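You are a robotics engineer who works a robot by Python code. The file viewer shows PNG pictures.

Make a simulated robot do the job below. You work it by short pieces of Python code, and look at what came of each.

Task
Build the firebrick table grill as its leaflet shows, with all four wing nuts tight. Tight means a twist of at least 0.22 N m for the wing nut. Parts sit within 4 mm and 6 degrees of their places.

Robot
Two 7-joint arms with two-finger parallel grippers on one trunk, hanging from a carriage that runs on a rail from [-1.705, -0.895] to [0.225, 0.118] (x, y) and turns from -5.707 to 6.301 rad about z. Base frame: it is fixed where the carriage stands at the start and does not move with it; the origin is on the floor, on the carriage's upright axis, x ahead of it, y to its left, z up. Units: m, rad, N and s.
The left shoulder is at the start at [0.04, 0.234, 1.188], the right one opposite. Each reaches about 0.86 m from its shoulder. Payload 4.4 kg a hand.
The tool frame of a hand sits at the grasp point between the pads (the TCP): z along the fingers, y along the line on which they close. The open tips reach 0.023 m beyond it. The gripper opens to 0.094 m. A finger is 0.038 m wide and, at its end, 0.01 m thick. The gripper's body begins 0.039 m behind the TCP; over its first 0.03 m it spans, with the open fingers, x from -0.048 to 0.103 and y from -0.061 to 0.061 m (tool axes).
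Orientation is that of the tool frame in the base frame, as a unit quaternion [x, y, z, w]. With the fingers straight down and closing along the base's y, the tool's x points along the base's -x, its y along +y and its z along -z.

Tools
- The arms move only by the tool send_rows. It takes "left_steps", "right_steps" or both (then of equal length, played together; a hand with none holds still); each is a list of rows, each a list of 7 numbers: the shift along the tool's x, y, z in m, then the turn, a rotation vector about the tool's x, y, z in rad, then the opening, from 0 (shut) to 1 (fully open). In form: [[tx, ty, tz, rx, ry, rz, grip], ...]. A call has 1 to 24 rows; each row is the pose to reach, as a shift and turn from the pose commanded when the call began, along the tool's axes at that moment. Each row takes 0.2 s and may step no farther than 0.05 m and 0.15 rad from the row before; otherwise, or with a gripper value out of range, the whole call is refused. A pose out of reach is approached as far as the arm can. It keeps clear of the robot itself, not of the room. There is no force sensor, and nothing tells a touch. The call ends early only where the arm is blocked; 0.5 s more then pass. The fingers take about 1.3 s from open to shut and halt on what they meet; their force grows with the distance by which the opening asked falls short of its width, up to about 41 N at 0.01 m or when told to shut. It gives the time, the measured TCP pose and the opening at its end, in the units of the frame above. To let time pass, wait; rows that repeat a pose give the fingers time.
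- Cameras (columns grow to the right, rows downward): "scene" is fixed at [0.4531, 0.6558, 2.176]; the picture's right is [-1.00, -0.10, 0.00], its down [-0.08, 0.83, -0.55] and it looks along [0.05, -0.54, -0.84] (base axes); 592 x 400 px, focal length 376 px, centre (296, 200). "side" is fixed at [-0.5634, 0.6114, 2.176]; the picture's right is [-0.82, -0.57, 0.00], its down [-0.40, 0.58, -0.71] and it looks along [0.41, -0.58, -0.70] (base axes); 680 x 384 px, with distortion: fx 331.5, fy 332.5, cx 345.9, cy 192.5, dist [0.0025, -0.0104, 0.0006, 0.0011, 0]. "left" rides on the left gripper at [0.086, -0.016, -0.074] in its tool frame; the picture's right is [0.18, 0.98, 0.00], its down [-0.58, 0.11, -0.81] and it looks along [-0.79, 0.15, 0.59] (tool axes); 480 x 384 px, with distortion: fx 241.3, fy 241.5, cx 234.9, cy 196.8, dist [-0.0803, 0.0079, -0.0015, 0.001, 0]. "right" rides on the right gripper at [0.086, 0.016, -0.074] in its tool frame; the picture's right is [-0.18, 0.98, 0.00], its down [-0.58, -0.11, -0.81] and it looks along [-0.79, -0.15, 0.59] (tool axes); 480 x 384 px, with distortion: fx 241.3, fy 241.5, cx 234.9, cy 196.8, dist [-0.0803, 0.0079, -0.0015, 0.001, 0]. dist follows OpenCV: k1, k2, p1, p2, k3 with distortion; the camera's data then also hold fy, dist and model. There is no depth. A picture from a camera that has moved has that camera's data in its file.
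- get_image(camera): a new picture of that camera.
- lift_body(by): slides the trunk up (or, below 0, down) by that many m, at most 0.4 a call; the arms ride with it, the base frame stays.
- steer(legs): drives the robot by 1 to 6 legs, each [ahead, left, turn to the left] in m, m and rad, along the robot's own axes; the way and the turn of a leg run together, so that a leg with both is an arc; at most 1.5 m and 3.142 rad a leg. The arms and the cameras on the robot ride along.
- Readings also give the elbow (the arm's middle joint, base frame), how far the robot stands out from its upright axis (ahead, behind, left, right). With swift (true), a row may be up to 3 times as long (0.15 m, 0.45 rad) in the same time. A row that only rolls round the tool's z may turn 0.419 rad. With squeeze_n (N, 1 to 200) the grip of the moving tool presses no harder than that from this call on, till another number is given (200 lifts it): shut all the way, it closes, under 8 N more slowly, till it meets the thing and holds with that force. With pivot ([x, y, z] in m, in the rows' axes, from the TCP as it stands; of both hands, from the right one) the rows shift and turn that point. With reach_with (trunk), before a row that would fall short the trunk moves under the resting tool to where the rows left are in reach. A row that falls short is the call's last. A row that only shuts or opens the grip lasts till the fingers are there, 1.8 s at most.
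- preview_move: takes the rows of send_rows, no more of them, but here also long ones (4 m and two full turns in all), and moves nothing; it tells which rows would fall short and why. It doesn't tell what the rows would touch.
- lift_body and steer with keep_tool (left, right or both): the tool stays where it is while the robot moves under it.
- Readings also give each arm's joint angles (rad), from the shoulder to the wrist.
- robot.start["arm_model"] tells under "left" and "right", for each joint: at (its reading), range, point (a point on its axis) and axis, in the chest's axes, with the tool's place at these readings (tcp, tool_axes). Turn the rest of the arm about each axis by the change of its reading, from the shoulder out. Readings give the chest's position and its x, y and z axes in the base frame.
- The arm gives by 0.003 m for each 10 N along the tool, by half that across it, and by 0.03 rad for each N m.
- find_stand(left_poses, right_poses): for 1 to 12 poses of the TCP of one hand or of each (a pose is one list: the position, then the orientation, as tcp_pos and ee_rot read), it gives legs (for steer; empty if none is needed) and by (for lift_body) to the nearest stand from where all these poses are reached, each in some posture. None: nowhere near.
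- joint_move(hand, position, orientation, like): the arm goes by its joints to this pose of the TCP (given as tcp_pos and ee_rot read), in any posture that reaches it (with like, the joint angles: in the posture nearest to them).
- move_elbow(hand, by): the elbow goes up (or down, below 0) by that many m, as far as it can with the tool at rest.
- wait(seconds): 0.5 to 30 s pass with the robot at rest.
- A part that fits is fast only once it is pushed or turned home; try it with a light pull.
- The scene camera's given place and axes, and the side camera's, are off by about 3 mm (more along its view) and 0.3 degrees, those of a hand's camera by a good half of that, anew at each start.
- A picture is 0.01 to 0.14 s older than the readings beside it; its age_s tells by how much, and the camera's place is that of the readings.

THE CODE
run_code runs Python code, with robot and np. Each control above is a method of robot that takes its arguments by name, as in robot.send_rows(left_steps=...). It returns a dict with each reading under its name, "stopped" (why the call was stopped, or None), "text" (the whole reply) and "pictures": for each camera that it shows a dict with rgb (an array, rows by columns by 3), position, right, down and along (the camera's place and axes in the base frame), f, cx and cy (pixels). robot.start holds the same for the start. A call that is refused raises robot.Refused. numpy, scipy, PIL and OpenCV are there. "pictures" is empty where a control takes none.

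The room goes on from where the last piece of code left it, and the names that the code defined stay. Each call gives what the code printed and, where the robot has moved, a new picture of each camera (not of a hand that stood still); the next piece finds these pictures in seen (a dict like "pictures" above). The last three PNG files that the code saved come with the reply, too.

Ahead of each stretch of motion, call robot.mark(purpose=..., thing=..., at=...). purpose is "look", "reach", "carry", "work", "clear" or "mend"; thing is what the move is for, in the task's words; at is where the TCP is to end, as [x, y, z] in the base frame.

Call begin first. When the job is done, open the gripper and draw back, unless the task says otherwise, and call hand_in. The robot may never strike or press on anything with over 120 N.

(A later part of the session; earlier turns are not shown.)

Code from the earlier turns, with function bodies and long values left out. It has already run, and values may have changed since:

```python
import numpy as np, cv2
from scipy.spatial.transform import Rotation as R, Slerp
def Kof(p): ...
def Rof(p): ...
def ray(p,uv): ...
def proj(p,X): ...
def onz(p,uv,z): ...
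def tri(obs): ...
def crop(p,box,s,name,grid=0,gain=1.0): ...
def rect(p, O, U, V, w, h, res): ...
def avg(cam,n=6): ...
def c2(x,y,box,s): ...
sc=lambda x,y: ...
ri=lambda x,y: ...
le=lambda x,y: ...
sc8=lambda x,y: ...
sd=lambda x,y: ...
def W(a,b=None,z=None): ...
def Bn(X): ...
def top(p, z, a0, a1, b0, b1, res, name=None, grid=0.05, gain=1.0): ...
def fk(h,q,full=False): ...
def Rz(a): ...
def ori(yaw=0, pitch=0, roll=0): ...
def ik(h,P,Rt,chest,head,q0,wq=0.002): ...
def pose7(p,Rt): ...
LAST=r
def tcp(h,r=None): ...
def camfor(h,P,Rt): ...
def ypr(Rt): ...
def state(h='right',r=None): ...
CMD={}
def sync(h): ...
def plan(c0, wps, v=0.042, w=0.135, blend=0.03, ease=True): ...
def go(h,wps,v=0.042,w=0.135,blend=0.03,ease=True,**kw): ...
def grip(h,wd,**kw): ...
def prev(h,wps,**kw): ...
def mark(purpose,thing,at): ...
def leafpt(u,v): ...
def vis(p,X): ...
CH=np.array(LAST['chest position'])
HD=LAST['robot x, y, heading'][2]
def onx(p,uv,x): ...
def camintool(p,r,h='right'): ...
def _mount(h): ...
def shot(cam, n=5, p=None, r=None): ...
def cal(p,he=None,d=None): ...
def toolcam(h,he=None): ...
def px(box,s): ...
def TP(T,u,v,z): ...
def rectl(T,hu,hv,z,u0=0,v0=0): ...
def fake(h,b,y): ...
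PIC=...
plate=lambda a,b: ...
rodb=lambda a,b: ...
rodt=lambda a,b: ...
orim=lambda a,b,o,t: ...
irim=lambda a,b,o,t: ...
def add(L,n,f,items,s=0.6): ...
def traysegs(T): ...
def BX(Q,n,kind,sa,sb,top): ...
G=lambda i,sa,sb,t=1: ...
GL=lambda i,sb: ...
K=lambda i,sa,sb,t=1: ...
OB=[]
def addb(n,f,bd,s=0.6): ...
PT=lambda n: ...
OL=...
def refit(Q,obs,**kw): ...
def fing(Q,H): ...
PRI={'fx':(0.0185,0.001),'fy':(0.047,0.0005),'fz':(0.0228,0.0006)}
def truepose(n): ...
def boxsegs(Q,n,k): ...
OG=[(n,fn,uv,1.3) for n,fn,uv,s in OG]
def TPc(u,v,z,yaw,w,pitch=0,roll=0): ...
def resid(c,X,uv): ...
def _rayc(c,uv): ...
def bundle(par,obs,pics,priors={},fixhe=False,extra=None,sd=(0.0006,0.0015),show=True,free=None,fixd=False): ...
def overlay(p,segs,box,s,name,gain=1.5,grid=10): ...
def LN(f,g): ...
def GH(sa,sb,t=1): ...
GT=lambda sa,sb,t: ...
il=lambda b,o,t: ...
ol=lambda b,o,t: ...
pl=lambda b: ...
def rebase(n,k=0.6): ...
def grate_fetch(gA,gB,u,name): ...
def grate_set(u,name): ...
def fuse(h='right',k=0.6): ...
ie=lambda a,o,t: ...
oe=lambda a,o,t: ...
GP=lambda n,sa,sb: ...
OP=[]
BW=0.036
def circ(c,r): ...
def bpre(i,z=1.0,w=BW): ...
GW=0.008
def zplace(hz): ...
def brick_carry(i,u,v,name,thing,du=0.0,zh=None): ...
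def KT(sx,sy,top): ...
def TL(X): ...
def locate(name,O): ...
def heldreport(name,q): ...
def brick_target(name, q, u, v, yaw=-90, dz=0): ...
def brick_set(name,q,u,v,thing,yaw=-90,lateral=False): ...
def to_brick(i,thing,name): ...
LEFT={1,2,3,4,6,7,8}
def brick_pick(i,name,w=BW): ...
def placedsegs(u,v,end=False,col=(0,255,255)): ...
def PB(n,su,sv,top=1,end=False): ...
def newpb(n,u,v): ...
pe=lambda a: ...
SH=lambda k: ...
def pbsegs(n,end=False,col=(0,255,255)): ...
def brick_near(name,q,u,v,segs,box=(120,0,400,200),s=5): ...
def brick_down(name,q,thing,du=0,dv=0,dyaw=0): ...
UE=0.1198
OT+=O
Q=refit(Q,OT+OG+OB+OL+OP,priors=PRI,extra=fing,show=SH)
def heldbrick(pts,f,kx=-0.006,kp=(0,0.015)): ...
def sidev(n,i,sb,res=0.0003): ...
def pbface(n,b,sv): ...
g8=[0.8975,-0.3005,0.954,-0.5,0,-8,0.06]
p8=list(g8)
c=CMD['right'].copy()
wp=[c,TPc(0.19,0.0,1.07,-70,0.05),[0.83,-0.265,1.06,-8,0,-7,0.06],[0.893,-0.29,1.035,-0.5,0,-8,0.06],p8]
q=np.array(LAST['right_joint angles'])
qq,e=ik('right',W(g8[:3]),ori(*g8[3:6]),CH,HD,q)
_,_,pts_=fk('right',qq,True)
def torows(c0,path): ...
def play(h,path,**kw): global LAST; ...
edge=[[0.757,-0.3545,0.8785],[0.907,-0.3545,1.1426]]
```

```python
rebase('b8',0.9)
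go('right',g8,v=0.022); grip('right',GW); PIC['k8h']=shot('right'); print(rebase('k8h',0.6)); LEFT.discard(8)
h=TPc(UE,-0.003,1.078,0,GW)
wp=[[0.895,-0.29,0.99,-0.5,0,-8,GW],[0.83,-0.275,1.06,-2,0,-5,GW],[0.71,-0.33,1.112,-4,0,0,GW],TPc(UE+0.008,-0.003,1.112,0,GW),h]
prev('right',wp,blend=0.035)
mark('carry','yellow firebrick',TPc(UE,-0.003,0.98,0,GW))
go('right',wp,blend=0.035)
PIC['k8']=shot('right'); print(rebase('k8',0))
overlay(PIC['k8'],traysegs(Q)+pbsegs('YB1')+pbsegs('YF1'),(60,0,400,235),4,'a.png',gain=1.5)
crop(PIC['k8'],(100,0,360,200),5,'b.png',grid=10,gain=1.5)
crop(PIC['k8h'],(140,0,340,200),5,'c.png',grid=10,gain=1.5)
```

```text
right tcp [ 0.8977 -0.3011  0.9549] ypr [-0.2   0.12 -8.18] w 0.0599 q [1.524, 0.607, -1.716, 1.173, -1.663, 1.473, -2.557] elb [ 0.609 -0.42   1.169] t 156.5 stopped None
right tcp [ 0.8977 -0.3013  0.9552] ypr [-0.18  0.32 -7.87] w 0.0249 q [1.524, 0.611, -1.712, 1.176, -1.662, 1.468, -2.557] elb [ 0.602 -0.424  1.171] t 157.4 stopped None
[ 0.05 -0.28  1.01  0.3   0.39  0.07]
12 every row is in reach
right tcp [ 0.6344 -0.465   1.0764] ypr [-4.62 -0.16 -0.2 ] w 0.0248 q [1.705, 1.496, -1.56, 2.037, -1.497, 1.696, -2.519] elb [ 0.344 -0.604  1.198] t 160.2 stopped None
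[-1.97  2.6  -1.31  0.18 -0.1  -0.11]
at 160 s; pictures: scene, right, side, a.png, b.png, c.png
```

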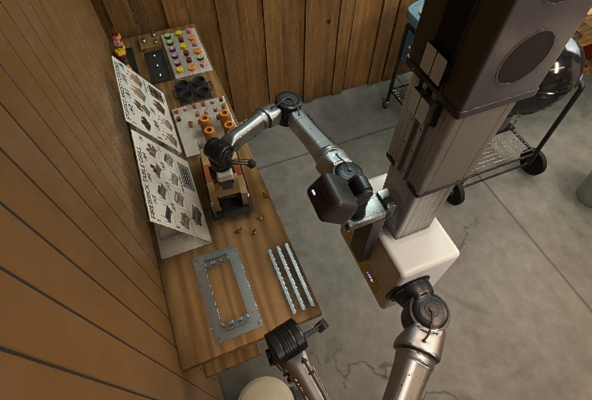

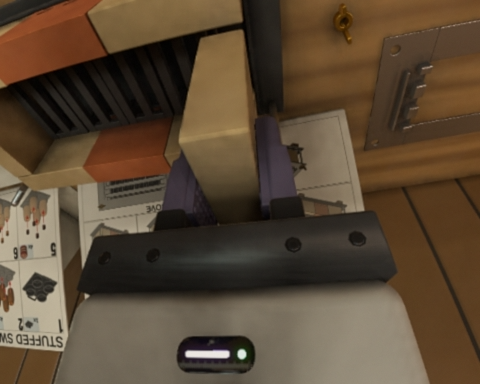

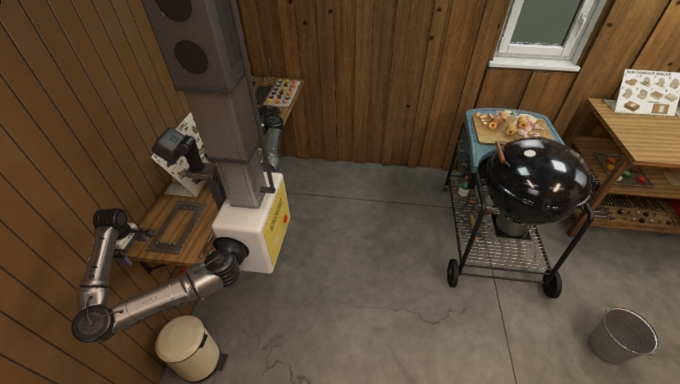

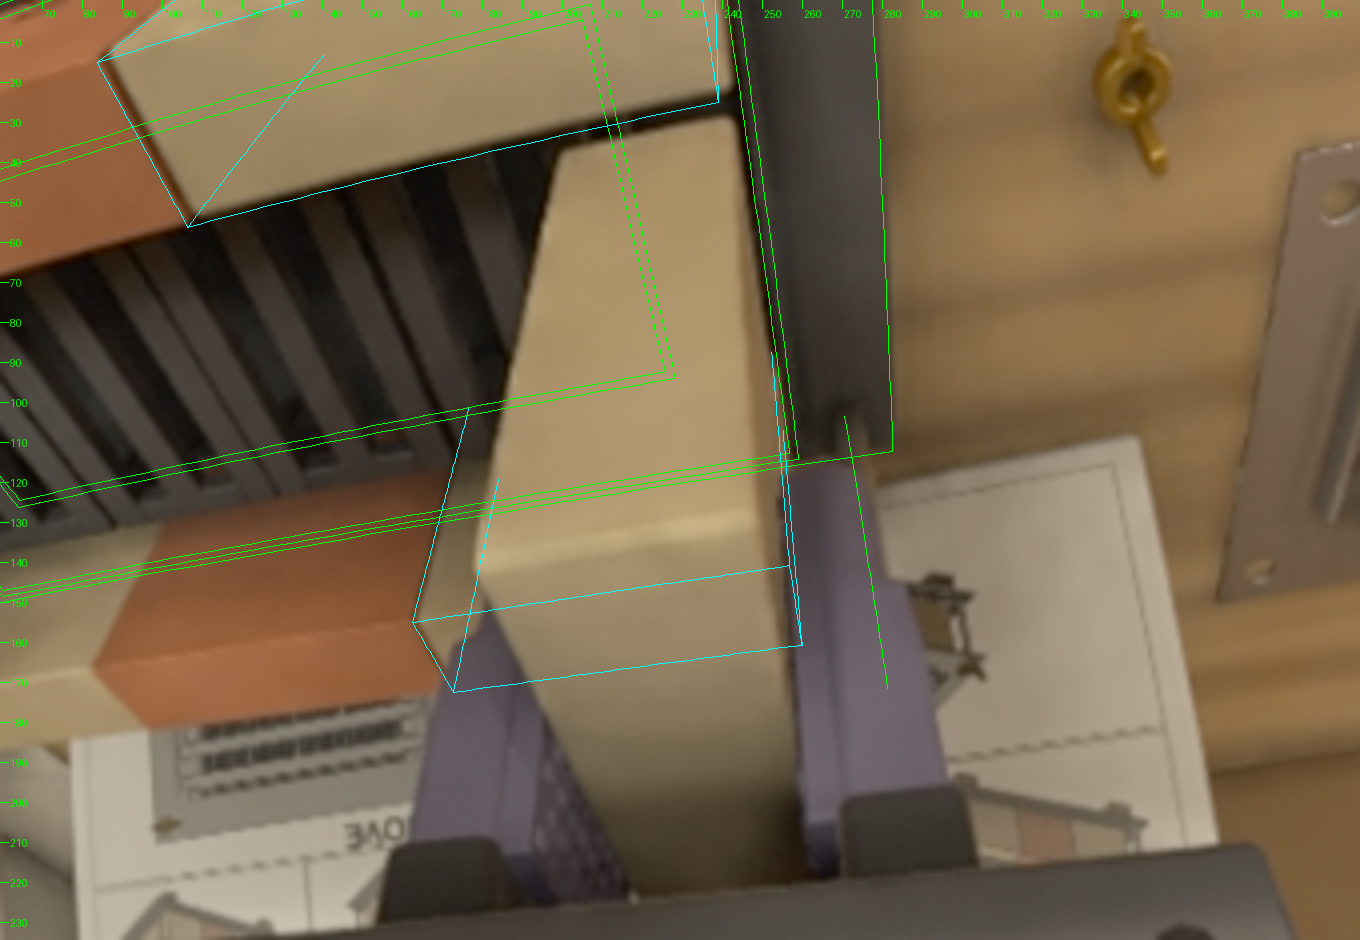

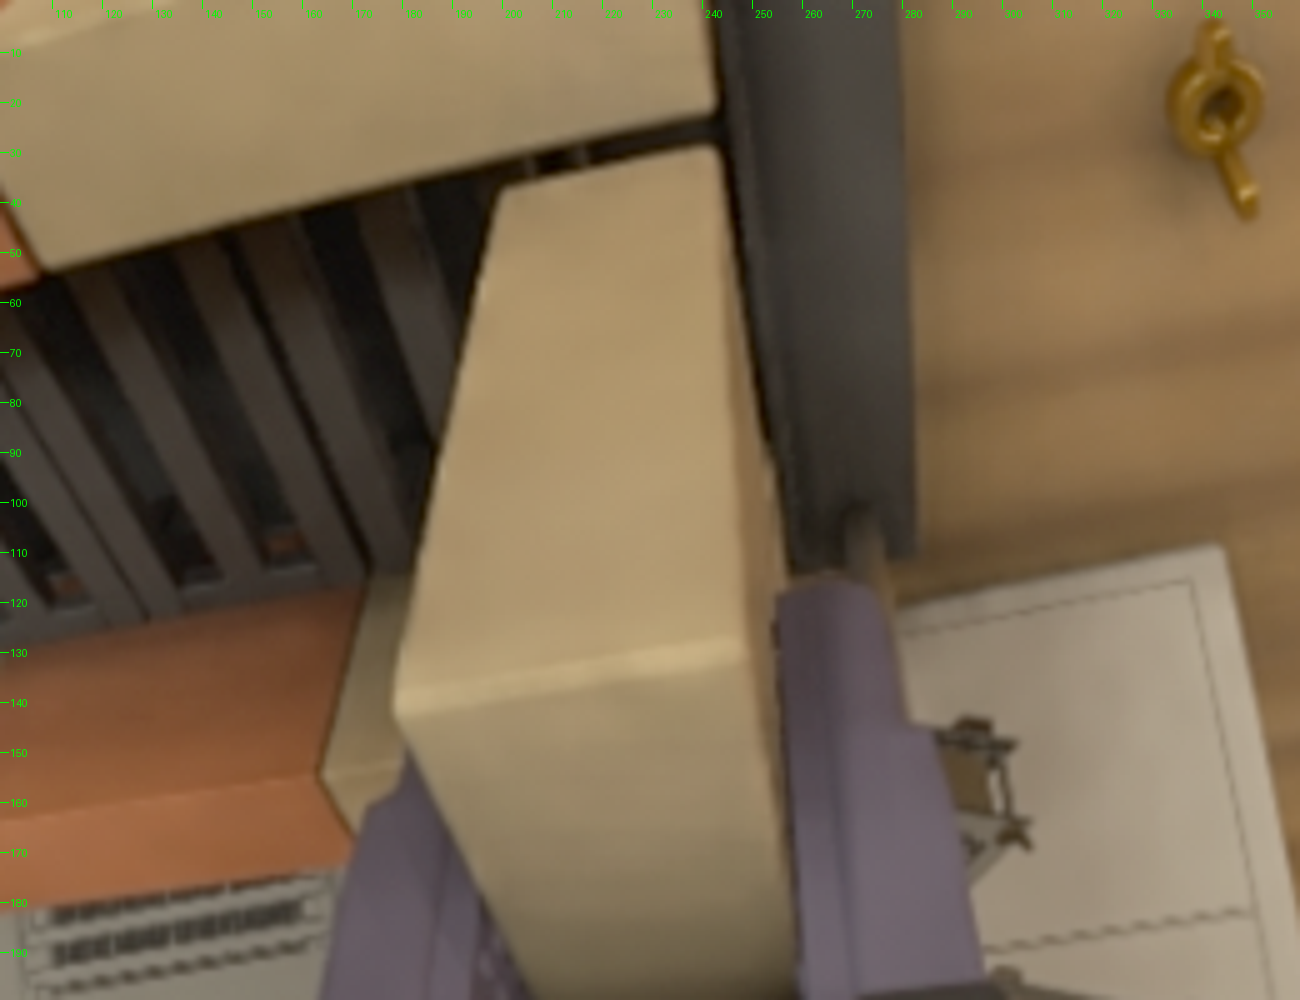

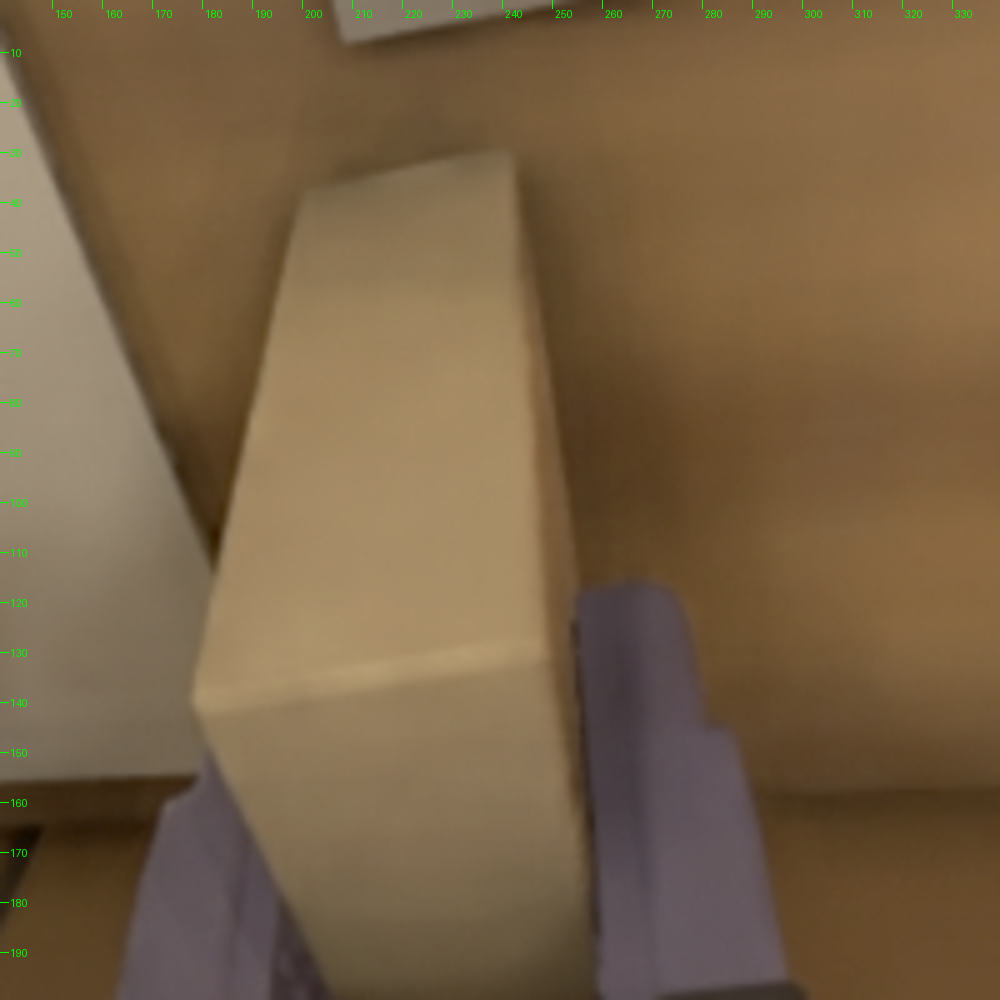

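```python
f=px((100,0),5)
O=[]; add(O,'k8',f,[(PB('YF1',-1,1),(46,276)),(PB('YF1',1,1),(721,113)),(LN(PB('YF1',1,1),PB('YF1',-1,1)),(400,186)),(LN(PB('YF1',1,-1),PB('YF1',-1,-1)),(100,15)),(PB('YB1',-1,-1),(321,775)),
 (LN(PB('RB',1,-1),PB('RB',-1,-1)),(100,807)),(LN(PB('RB',1,1),PB('RB',-1,1)),(100,897)),(LN(PB('RB',1,1),PB('RB',-1,1)),(330,869)),(plate(1,1),(918,556)),(pe(1),(900,20)),(rodb(1,1),(862,522))],0.7)
add(O,'k8',px((60,0),4),[(PB('RB',-1,-1),(93,667)),(PB('RB',-1,1),(147,727)),(LN(PB('RF',1,1),PB('RF',-1,1)),(40,270)),(LN(PB('RF',1,1),PB('RF',-1,1)),(170,229))],0.8)
add(O,'k1o',px((0,0),3),[(rodt(-1,1),(994,215)),(LN(rodb(-1,1),rodt(-1,1)),(890,20)),(pe(-1),(899,400)),(PB('YB2',1,-1),(72,492)),(LN(PB('YB2',1,-1),PB('YB2',-1,-1)),(400,432))],0.9)
add(O,'k2bo',px((80,0),4),[(rodt(1,-1),(286,556)),(LN(rodb(1,-1),rodt(1,-1)),(425,130)),(PB('YF1',1,-1),(397,570)),(PB('YF1',1,1),(680,523)),(oe(1,0,1),(800,130)),(oe(1,0,1),(1200,64))],0.9)
add(O,'k3bo',px((80,0),4),[(rodt(1,1),(627,497)),(LN(rodb(1,1),rodt(1,1)),(621,20)),(PB('YB1',1,-1),(412,575)),(oe(1,0,1),(100,277)),(oe(1,0,1),(450,187)),(pl(1),(750,100))],0.9)
OT+=O
Q=refit(Q,OT+OG+OB+OL+OP,priors=PRI,extra=fing,show=SH)
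qk=heldbrick([(502,186),(718,139),(392,703),(748,642)],f,-0.003,(0.007,0.003))
heldreport('k8',qk); print(rebase('k8',0))
print([np.round(TL(PB(n,1,s)(Q))*1000,1) for n,s in (('YB1',-1),('YF1',1))])
```

```text
A 0.6286(0.2), B -0.5869(0.3), yaw -0.0834(1.3), z 0.9053(0.8), pu 0.1638(0.3), pv 0.0819(0.2), ru 0.1506(0.3), rv 0.0678(0.2), rh 0.1053(0.4), ou 0.1336(0.2), ov 0.0706(0.2), oh 0.0097(0.3), iu 0.1035(0.3), iv 0.0412(0.2), ih 0.0065(0.4), t 0.0024(0.1), zt 0.8787(0.8), ga 0.0390(0.2), gb 0.0243(0.1), gh 0.0379(0.3), ba 0.0437(0.1), bb 0.0123(0.0), bh 0.0869(0.3), RBu -0.0004(0.3), RBv 0.0571(0.2), RBr 0.0024(3.2), RFu -0.0001(0.3), RFv -0.0581(0.2), RFr -0.0083(3.6), YB2u -0.0876(0.4), YB2v 0.0568(0.3), YB2r -0.0006(3.9), YB1u 0.0884(0.3), YB1v 0.0576(0.3), YB1r 0.0055(4.4), YF2u -0.0880(0.7), YF2v -0.0570(0.4), YF2r -0.0009(7.5), YF1u 0.0899(0.4), YF1v -0.0580(0.3), YF1r 0.0001(4.5)
rms px 0.53 worst [('k1', 184, array([ 2.3, -0.1])), ('k6', 104, array([2.3, 0. ])), ('k4', 140, array([2.3, 0. ])), ('l1', 349, array([0.7, 2.2]))]
left [-0.6  0.   1.  -1.   0.2 -1.1]
right [ 4.4  1.1 -1.7  0.4 -5.4  1.4]
scene [-1.6  0.9  1.4 -1.   2.3  3.2]
kx -0.0026(0.3), ky 0.0002(0.2), kz -0.0123(0.5), kr 0.0005(2.5), kp 0.0097(2.6), kw -0.0002(1.9)
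rms px 0.35 worst [('toolright', 2, array([-0.5, -0.6])), ('toolright', 1, array([-0.1,  0.4])), ('toolright', 3, array([0.2, 0.2])), ('toolright', 0, array([0.2, 0.2]))]
bottom near [121.2 -46.6  97.5]
bottom far [121.4  40.8  96.6]
top near [121.4 -45.6 184.5]
top far [121.7  41.7 183.5]
[-1.72  1.87 -1.04  0.17 -0.07 -0.14]
[array([132. ,  45.1,  86.9]), array([133.6, -45.7,  86.9])]
at 160 s; pictures: none, as the robot has not moved
```

```python
rebase('k8',0.95)
t=brick_target('k8',qk,0.1198,0.0,yaw=0,dz=0.0895)
go('right',t,v=0.006)
PIC['k8b']=shot('right'); print(rebase('k8b',0)); heldreport('k8b',qk)
overlay(PIC['k8b'],traysegs(Q)+pbsegs('YB1')+pbsegs('YF1'),(100,0,360,200),5,'a.png',gain=1.5)
crop(PIC['k8b'],(100,0,360,200),5,'b.png',grid=10,gain=1.5)
```

```text
right tcp [ 0.6358 -0.4691  1.0695] ypr [-5.21  0.54  0.36] w 0.0248 q [1.689, 1.504, -1.567, 2.032, -1.511, 1.665, -2.524] elb [ 0.339 -0.608  1.195] t 161.3 stopped None
[ 0.01 -1.63 -0.23 -0.37  0.01  0.3 ]
bottom near [118.8 -43.5  89.3]
bottom far [118.3  43.8  89.3]
top near [118.4 -43.5 176.2]
top far [117.8  43.8 176.2]
at 161 s; pictures: scene, right, side, a.png, b.png
```

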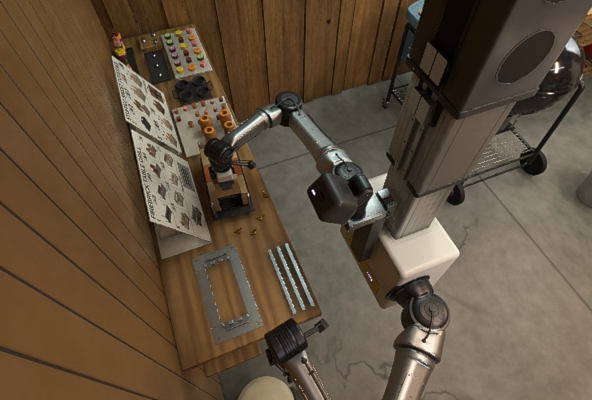

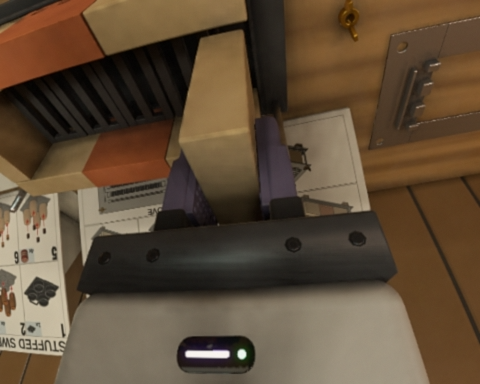

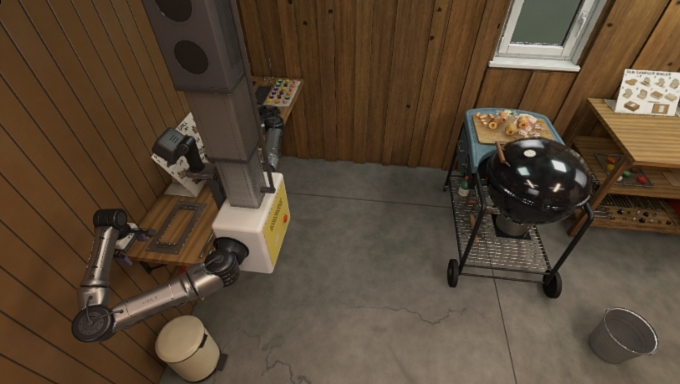

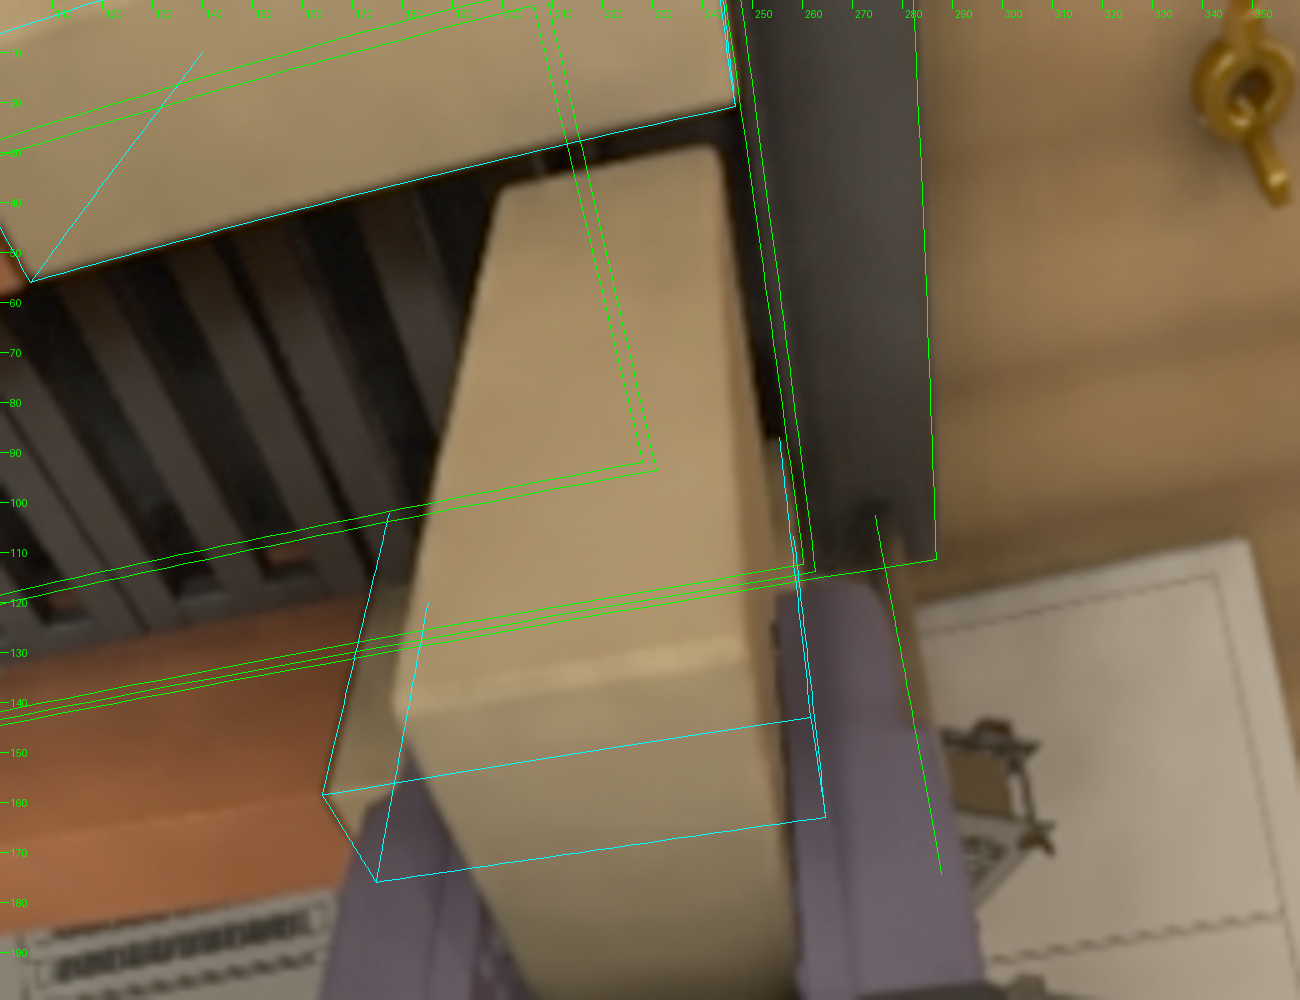

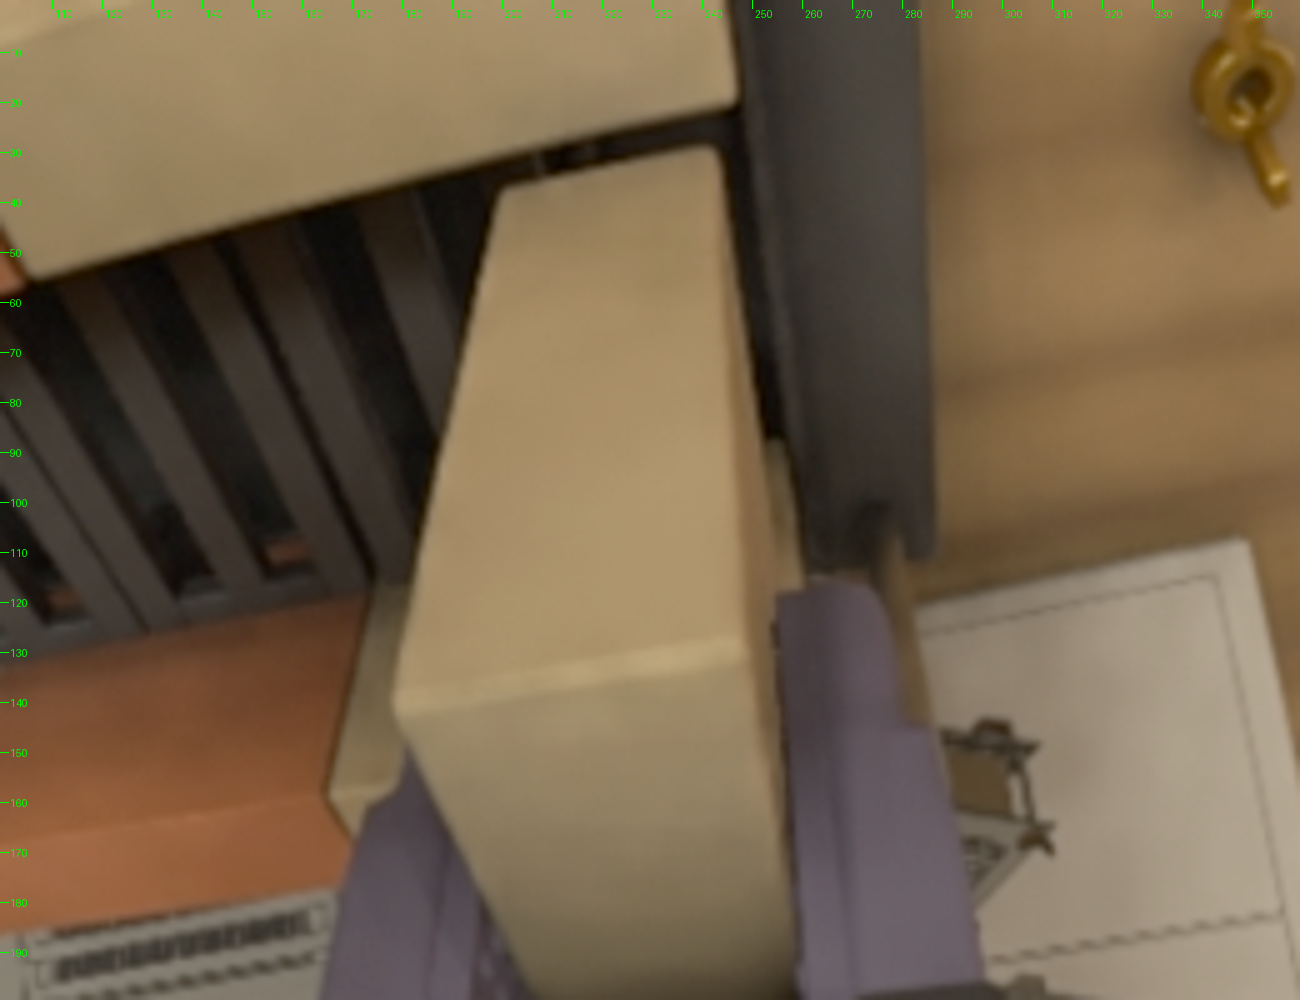

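```python
c=CMD['right'].copy(); c[:3]+=TP(Q,0.0015,-0.0006,0)-TP(Q,0,0,0); c[3]+=0.25; a=c.copy(); a[2]-=0.0095
play('right',np.vstack([[c],plan(c,[a],v=0.005)])); state()
PIC['k8c']=shot('right'); zz=heldreport('k8c',qk)[2]
if zz<0.0835:
    c=CMD['right'].copy(); a=c.copy(); a[2]-=zz-0.014; e=c.copy(); e[2]-=zz+0.0003
    play('right',np.vstack([plan(c,[a],v=0.018),plan(a,[e],v=0.007,ease=False)])); state()
    PIC['k8d']=shot('right'); print(rebase('k8d',0)); zz=heldreport('k8d',qk)[2]
    if zz<0.003:
        c=CMD['right'].copy(); c[2]+=0.06; mark('clear','yellow firebrick',c)
        grip('right',BW); PIC['k8o']=shot('right'); print(rebase('k8o',0.8))
        crop(PIC['k8o'],(0,0,480,235),3,'a.png',grid=10,gain=1.5)
```

```text
right tcp [ 0.6373 -0.4681  1.0613] ypr [-4.63  0.52  0.25] w 0.0248 q [1.674, 1.506, -1.576, 2.04, -1.522, 1.644, -2.527] elb [ 0.341 -0.606  1.193] t 162.6 stopped None
bottom near [120.2 -43.4  81.7]
bottom far [120.5  44.   81.7]
top near [119.9 -43.4 168.6]
top far [120.1  44.  168.7]
right tcp [ 0.6365 -0.4682  0.9871] ypr [-4.74  0.38  0.16] w 0.0248 q [1.527, 1.499, -1.646, 2.035, -1.628, 1.459, -2.524] elb [ 0.341 -0.606  1.185] t 164.4 stopped None
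[ 1.02 -2.32  9.39 -0.2  -0.17  0.1 ]
bottom near [119.2 -43.3   7.5]
bottom far [119.2  44.1   7.2]
top near [119.  -43.   94.4]
top far [119.1  44.3  94.1]
at 164 s; pictures: scene, right, side
```

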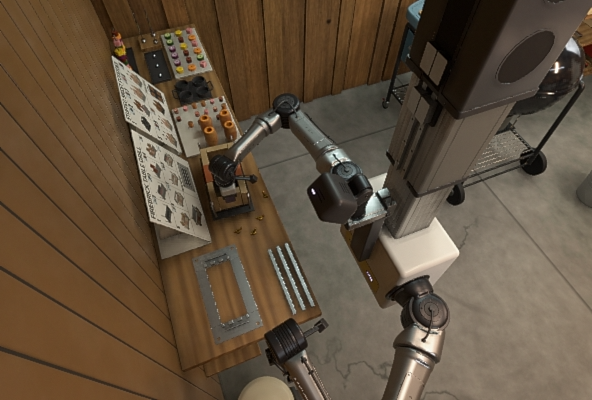

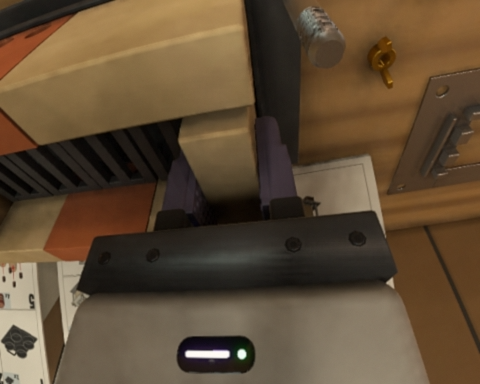

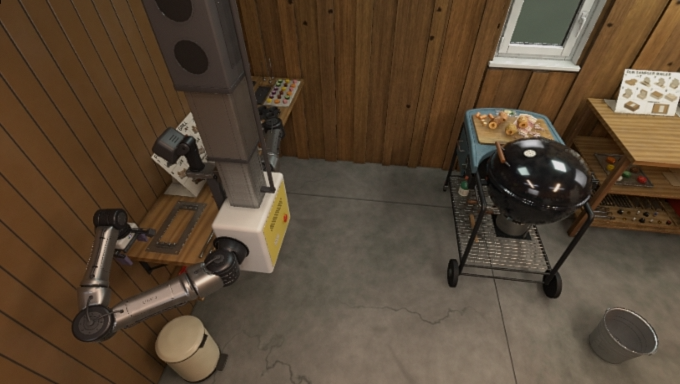

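```python
overlay(PIC['k8d'],traysegs(Q)+pbsegs('YB1')+pbsegs('YF1'),(140,0,380,200),5,'a.png',gain=1.5)
crop(shot('scene'),(200,180,265,225),14,'b.png',gain=1.8)
```

```text
at 164 s; pictures: a.png, b.png
```

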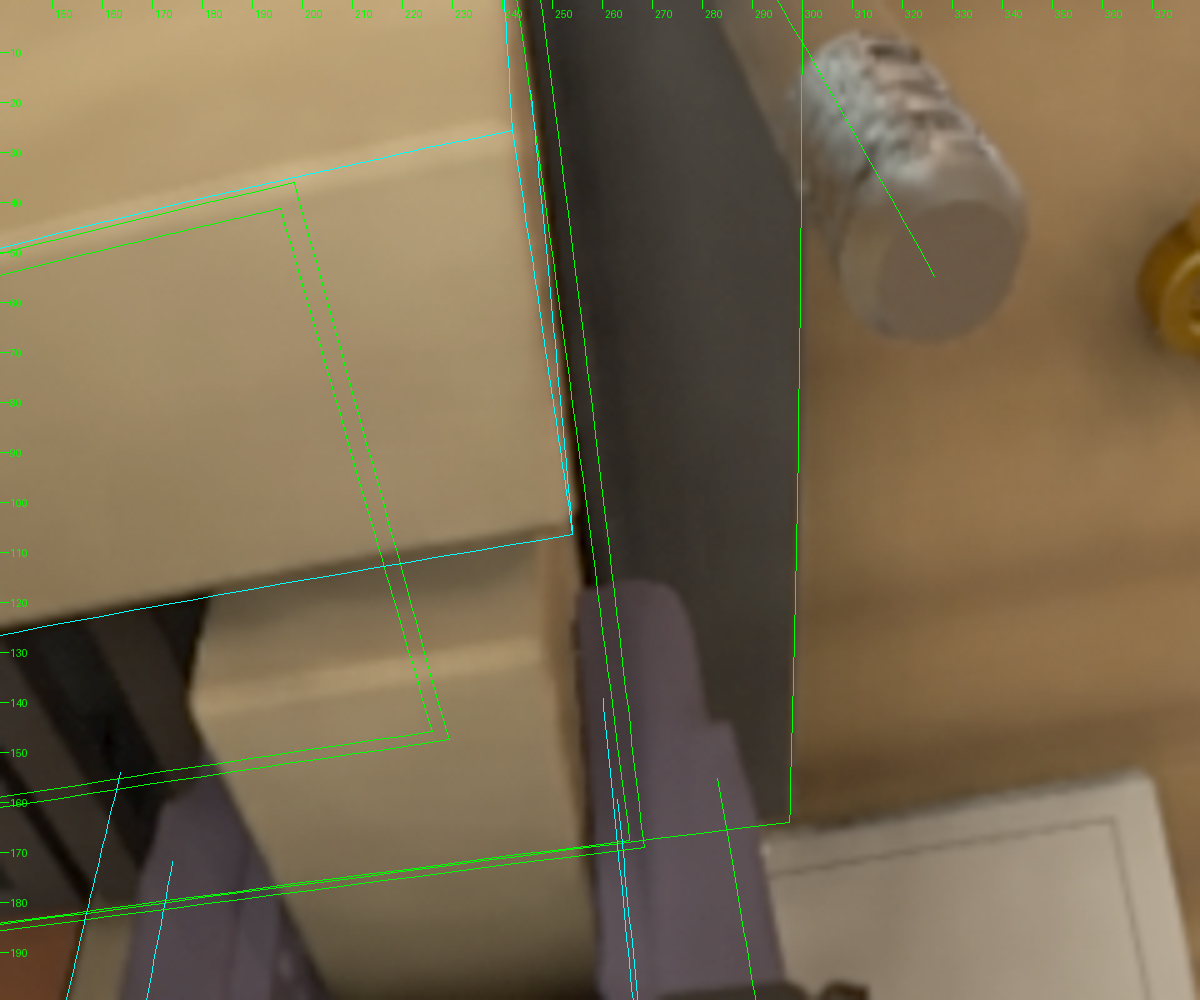

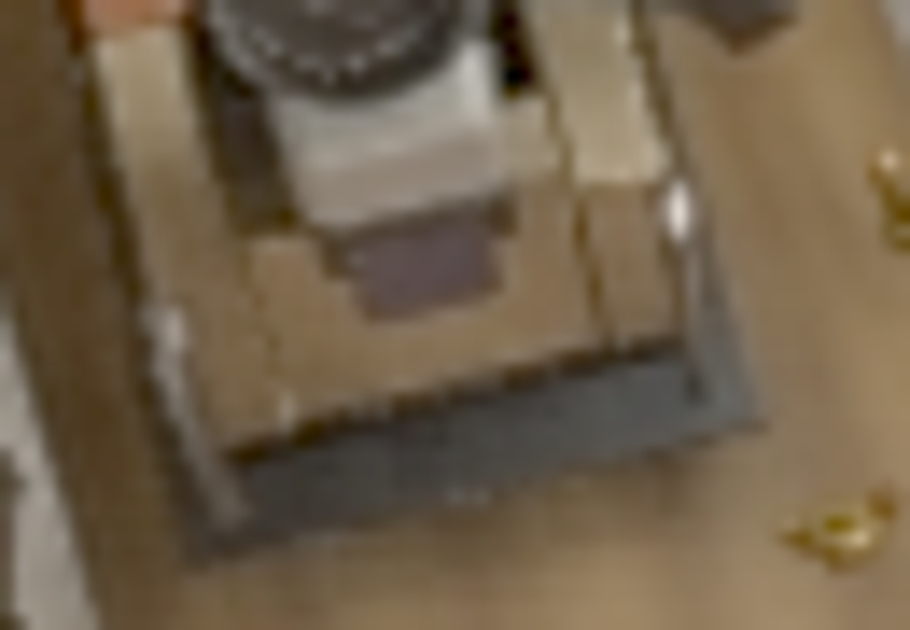

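```python
mark('mend','yellow firebrick',TPc(UE,-0.003,0.98,0,GW))
c=CMD['right'].copy(); a=c.copy(); a[2]+=0.0095; b=a.copy(); b[:3]+=TP(Q,0.0012,-0.0003,0)-TP(Q,0,0,0); e=b.copy(); e[2]-=0.0085
play('right',np.vstack([[a,b,b],plan(b,[e],v=0.005)])); state()
PIC['k8e']=shot('right'); print(rebase('k8e',0)); zz=heldreport('k8e',qk)[2]
if zz<0.003:
    c=CMD['right'].copy(); c[2]+=0.06; mark('clear','yellow firebrick',c)
    grip('right',BW); PIC['k8o']=shot('right'); print(rebase('k8o',0.9))
    crop(PIC['k8o'],(0,0,480,235),3,'a.png',grid=10,gain=1.5)
```

```text
right tcp [ 0.6364 -0.4675  0.98  ] ypr [-4.63  0.65  0.33] w 0.0248 q [1.511, 1.503, -1.649, 2.039, -1.639, 1.44, -2.522] elb [ 0.341 -0.61   1.183] t 166.0 stopped None
[ 0.26 -2.18  1.33 -0.12  0.11  0.25]
bottom near [120.6 -44.    0.2]
bottom far [120.8  43.4   0.4]
top near [120.2 -44.2  87.1]
top far [120.4  43.2  87.3]
right tcp [ 0.6374 -0.4666  0.979 ] ypr [-4.63  0.65  0.33] w 0.0358 q [1.511, 1.501, -1.648, 2.035, -1.637, 1.44, -2.524] elb [ 0.341 -0.603  1.184] t 166.8 stopped None
[ 1.53 -1.81  0.31 -0.07  0.09  0.3 ]
at 167 s; pictures: scene, right, side, a.png
```

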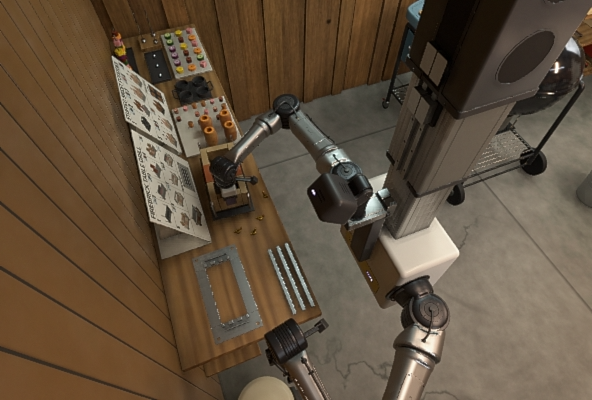

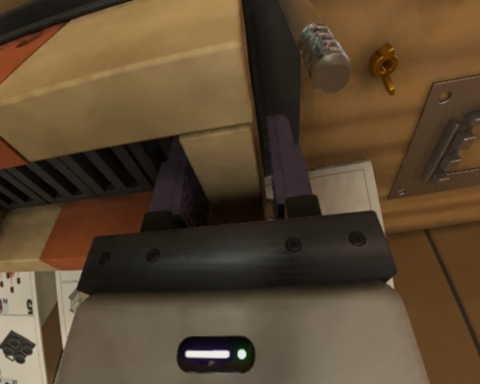

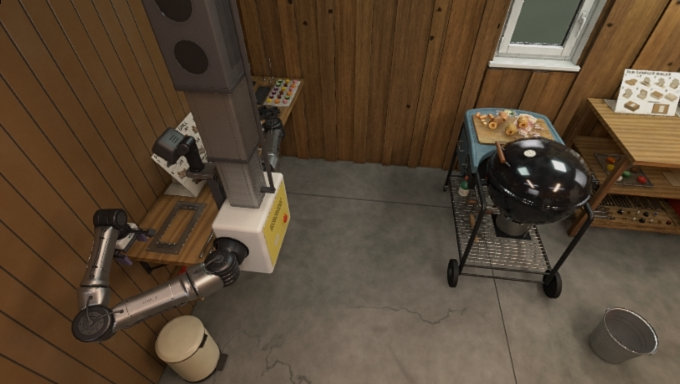

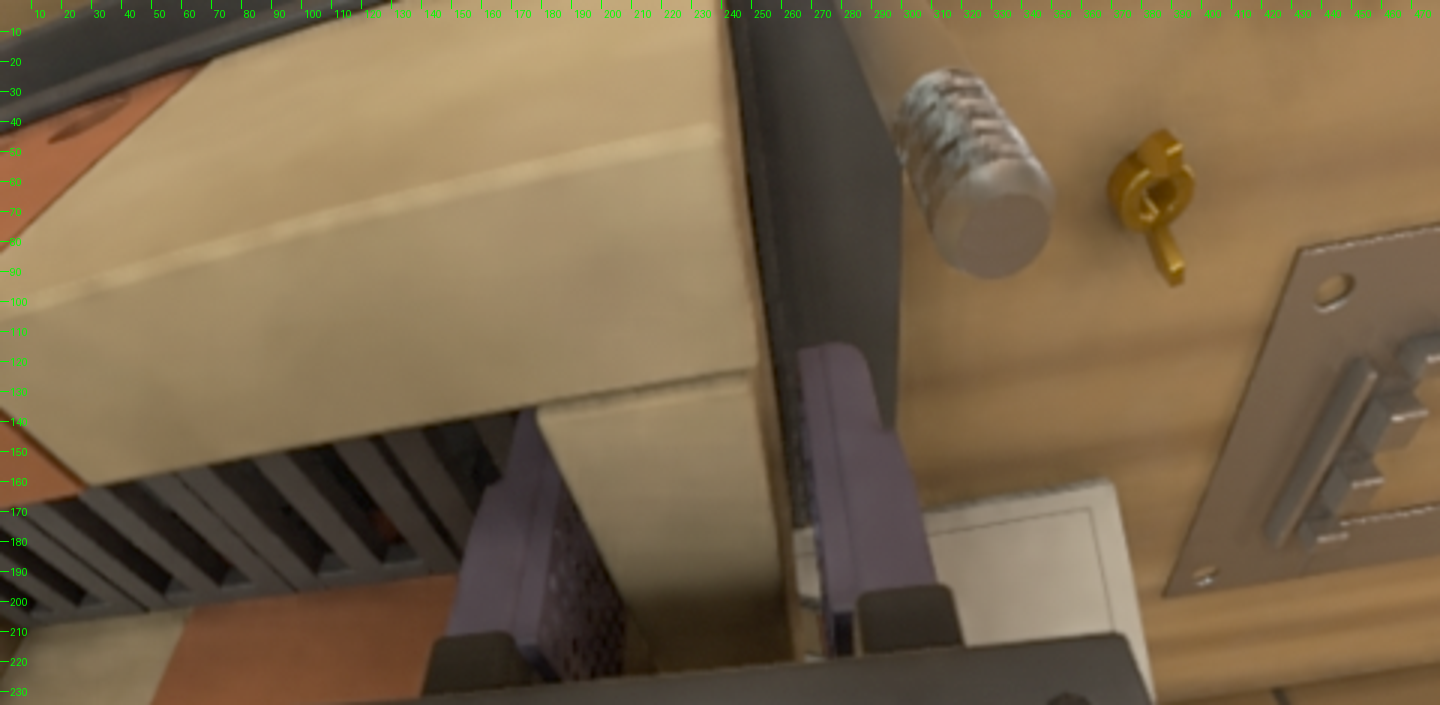

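```python
def FP(Q,u,v,z):
    a=Q['Fy']; return np.array([Q['FA']+v*np.cos(a)-u*np.sin(a),Q['FB']+v*np.sin(a)+u*np.cos(a),Q['zt']+z])
fc=lambda a,b,t=1:(lambda Q:FP(Q,a*Q['Fu'],b*Q['Fv'],t*Q['Ft']))
fh=lambda a,b:(lambda Q:FP(Q,a*Q['Hu'],b*Q['Hv'],Q['Ft']))
fo=lambda a,b,t=1:(lambda Q:FP(Q,a*Q['Ou'],b*Q['Ov'],t*Q['Ft']))
Q.update(FA=0.763,FB=-0.155,Fy=0,Fu=0.164,Fv=0.082,Ft=0.0025,Hu=0.1505,Hv=0.068,Ou=0.107,Ov=0.045)
PRI['Ft']=(0.0025,0.001)
OF=[]
add(OF,'b5',px((0,0),6),[(fc(-1,1),(226,282)),(fh(-1,1),(229,127)),(LN(fc(-1,1),fc(1,1)),(1000,42))],0.7)
add(OF,'g4',px((290,60),7),[(fc(-1,-1),(88,742)),(LN(fc(-1,-1),fc(1,-1)),(113,30)),(LN(fc(-1,-1),fc(1,-1)),(103,375)),(fo(-1,-1),(467,322)),(LN(fo(-1,-1),fo(1,-1)),(525,20)),(LN(fc(-1,-1),fc(-1,1)),(700,672)),(LN(fc(-1,-1),fc(-1,1)),(1300,592))],0.7)
add(OF,'p4h',px((110,40),5),[(fc(1,-1),(1095,263)),(fh(1,-1),(1224,350)),(LN(fc(1,-1),fc(1,1)),(1380,220)),(LN(fc(1,-1,0),fc(1,1,0)),(1380,209))],0.7)
add(OF,'k8o',px((0,0),3),[(fc(-1,-1),(1298,252)),(fh(-1,-1),(1334,291)),(fc(-1,1),(1168,597)),(fh(-1,1),(1206,576))],0.7)
add(OF,'k1h',px((140,0),5),[(fc(1,1),(250,67)),(LN(fc(-1,1),fc(1,1)),(20,125))],0.8)
add(OF,'k8h',px((140,0),5),[(fc(-1,1),(343,44))],0.8)
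add(OF,'l1',px((0,0),6),[(fh(1,-1),(527,68)),(fh(1,1),(646,610))],0.8)
add(OF,'r1',px((100,0),5),[(fc(-1,1),(182,253)),(fh(-1,1),(197,199)),(LN(fo(-1,1),fo(1,1)),(500,42))],0.7)
Q=refit(Q,OT+OG+OB+OL+OP+OF,priors=PRI,extra=fing,show=lambda k:k[0] in 'FHO' or k in('zt','z','ru','rv','rh','A','B','yaw'))
crop(PIC['p4h'],(315,70,425,190),10,'a.png',grid=10,gain=1.6)
crop(PIC['g4'],(345,80,480,170),10,'b.png',grid=10,gain=1.6)
crop(PIC['b5'],(15,0,75,55),16,'c.png',grid=10,gain=1.3)
```

```text
A 0.6286(0.2), B -0.5868(0.3), yaw -0.0833(1.2), z 0.9054(0.7), ru 0.1506(0.3), rv 0.0678(0.2), rh 0.1053(0.4), zt 0.8788(0.8), FA 0.7598(0.3), FB -0.1504(0.4), Fy 0.0030(1.5), Fu 0.1648(0.3), Fv 0.0834(0.3), Ft 0.0024(0.5), Hu 0.1510(0.4), Hv 0.0680(0.3), Ou 0.1072(0.7), Ov 0.0464(0.4)
rms px 0.52 worst [('k6', 104, array([2.3, 0. ])), ('k1', 184, array([ 2.3, -0.1])), ('k4', 140, array([2.3, 0. ])), ('l1', 349, array([0.7, 2.2]))]
left [-0.7  0.   1.  -1.1  0.2 -1.2]
right [ 4.5  1.1 -1.8  0.5 -5.4  1.3]
scene [-1.6  0.9  1.3 -1.   2.4  3.3]
at 167 s; pictures: a.png, b.png, c.png
```

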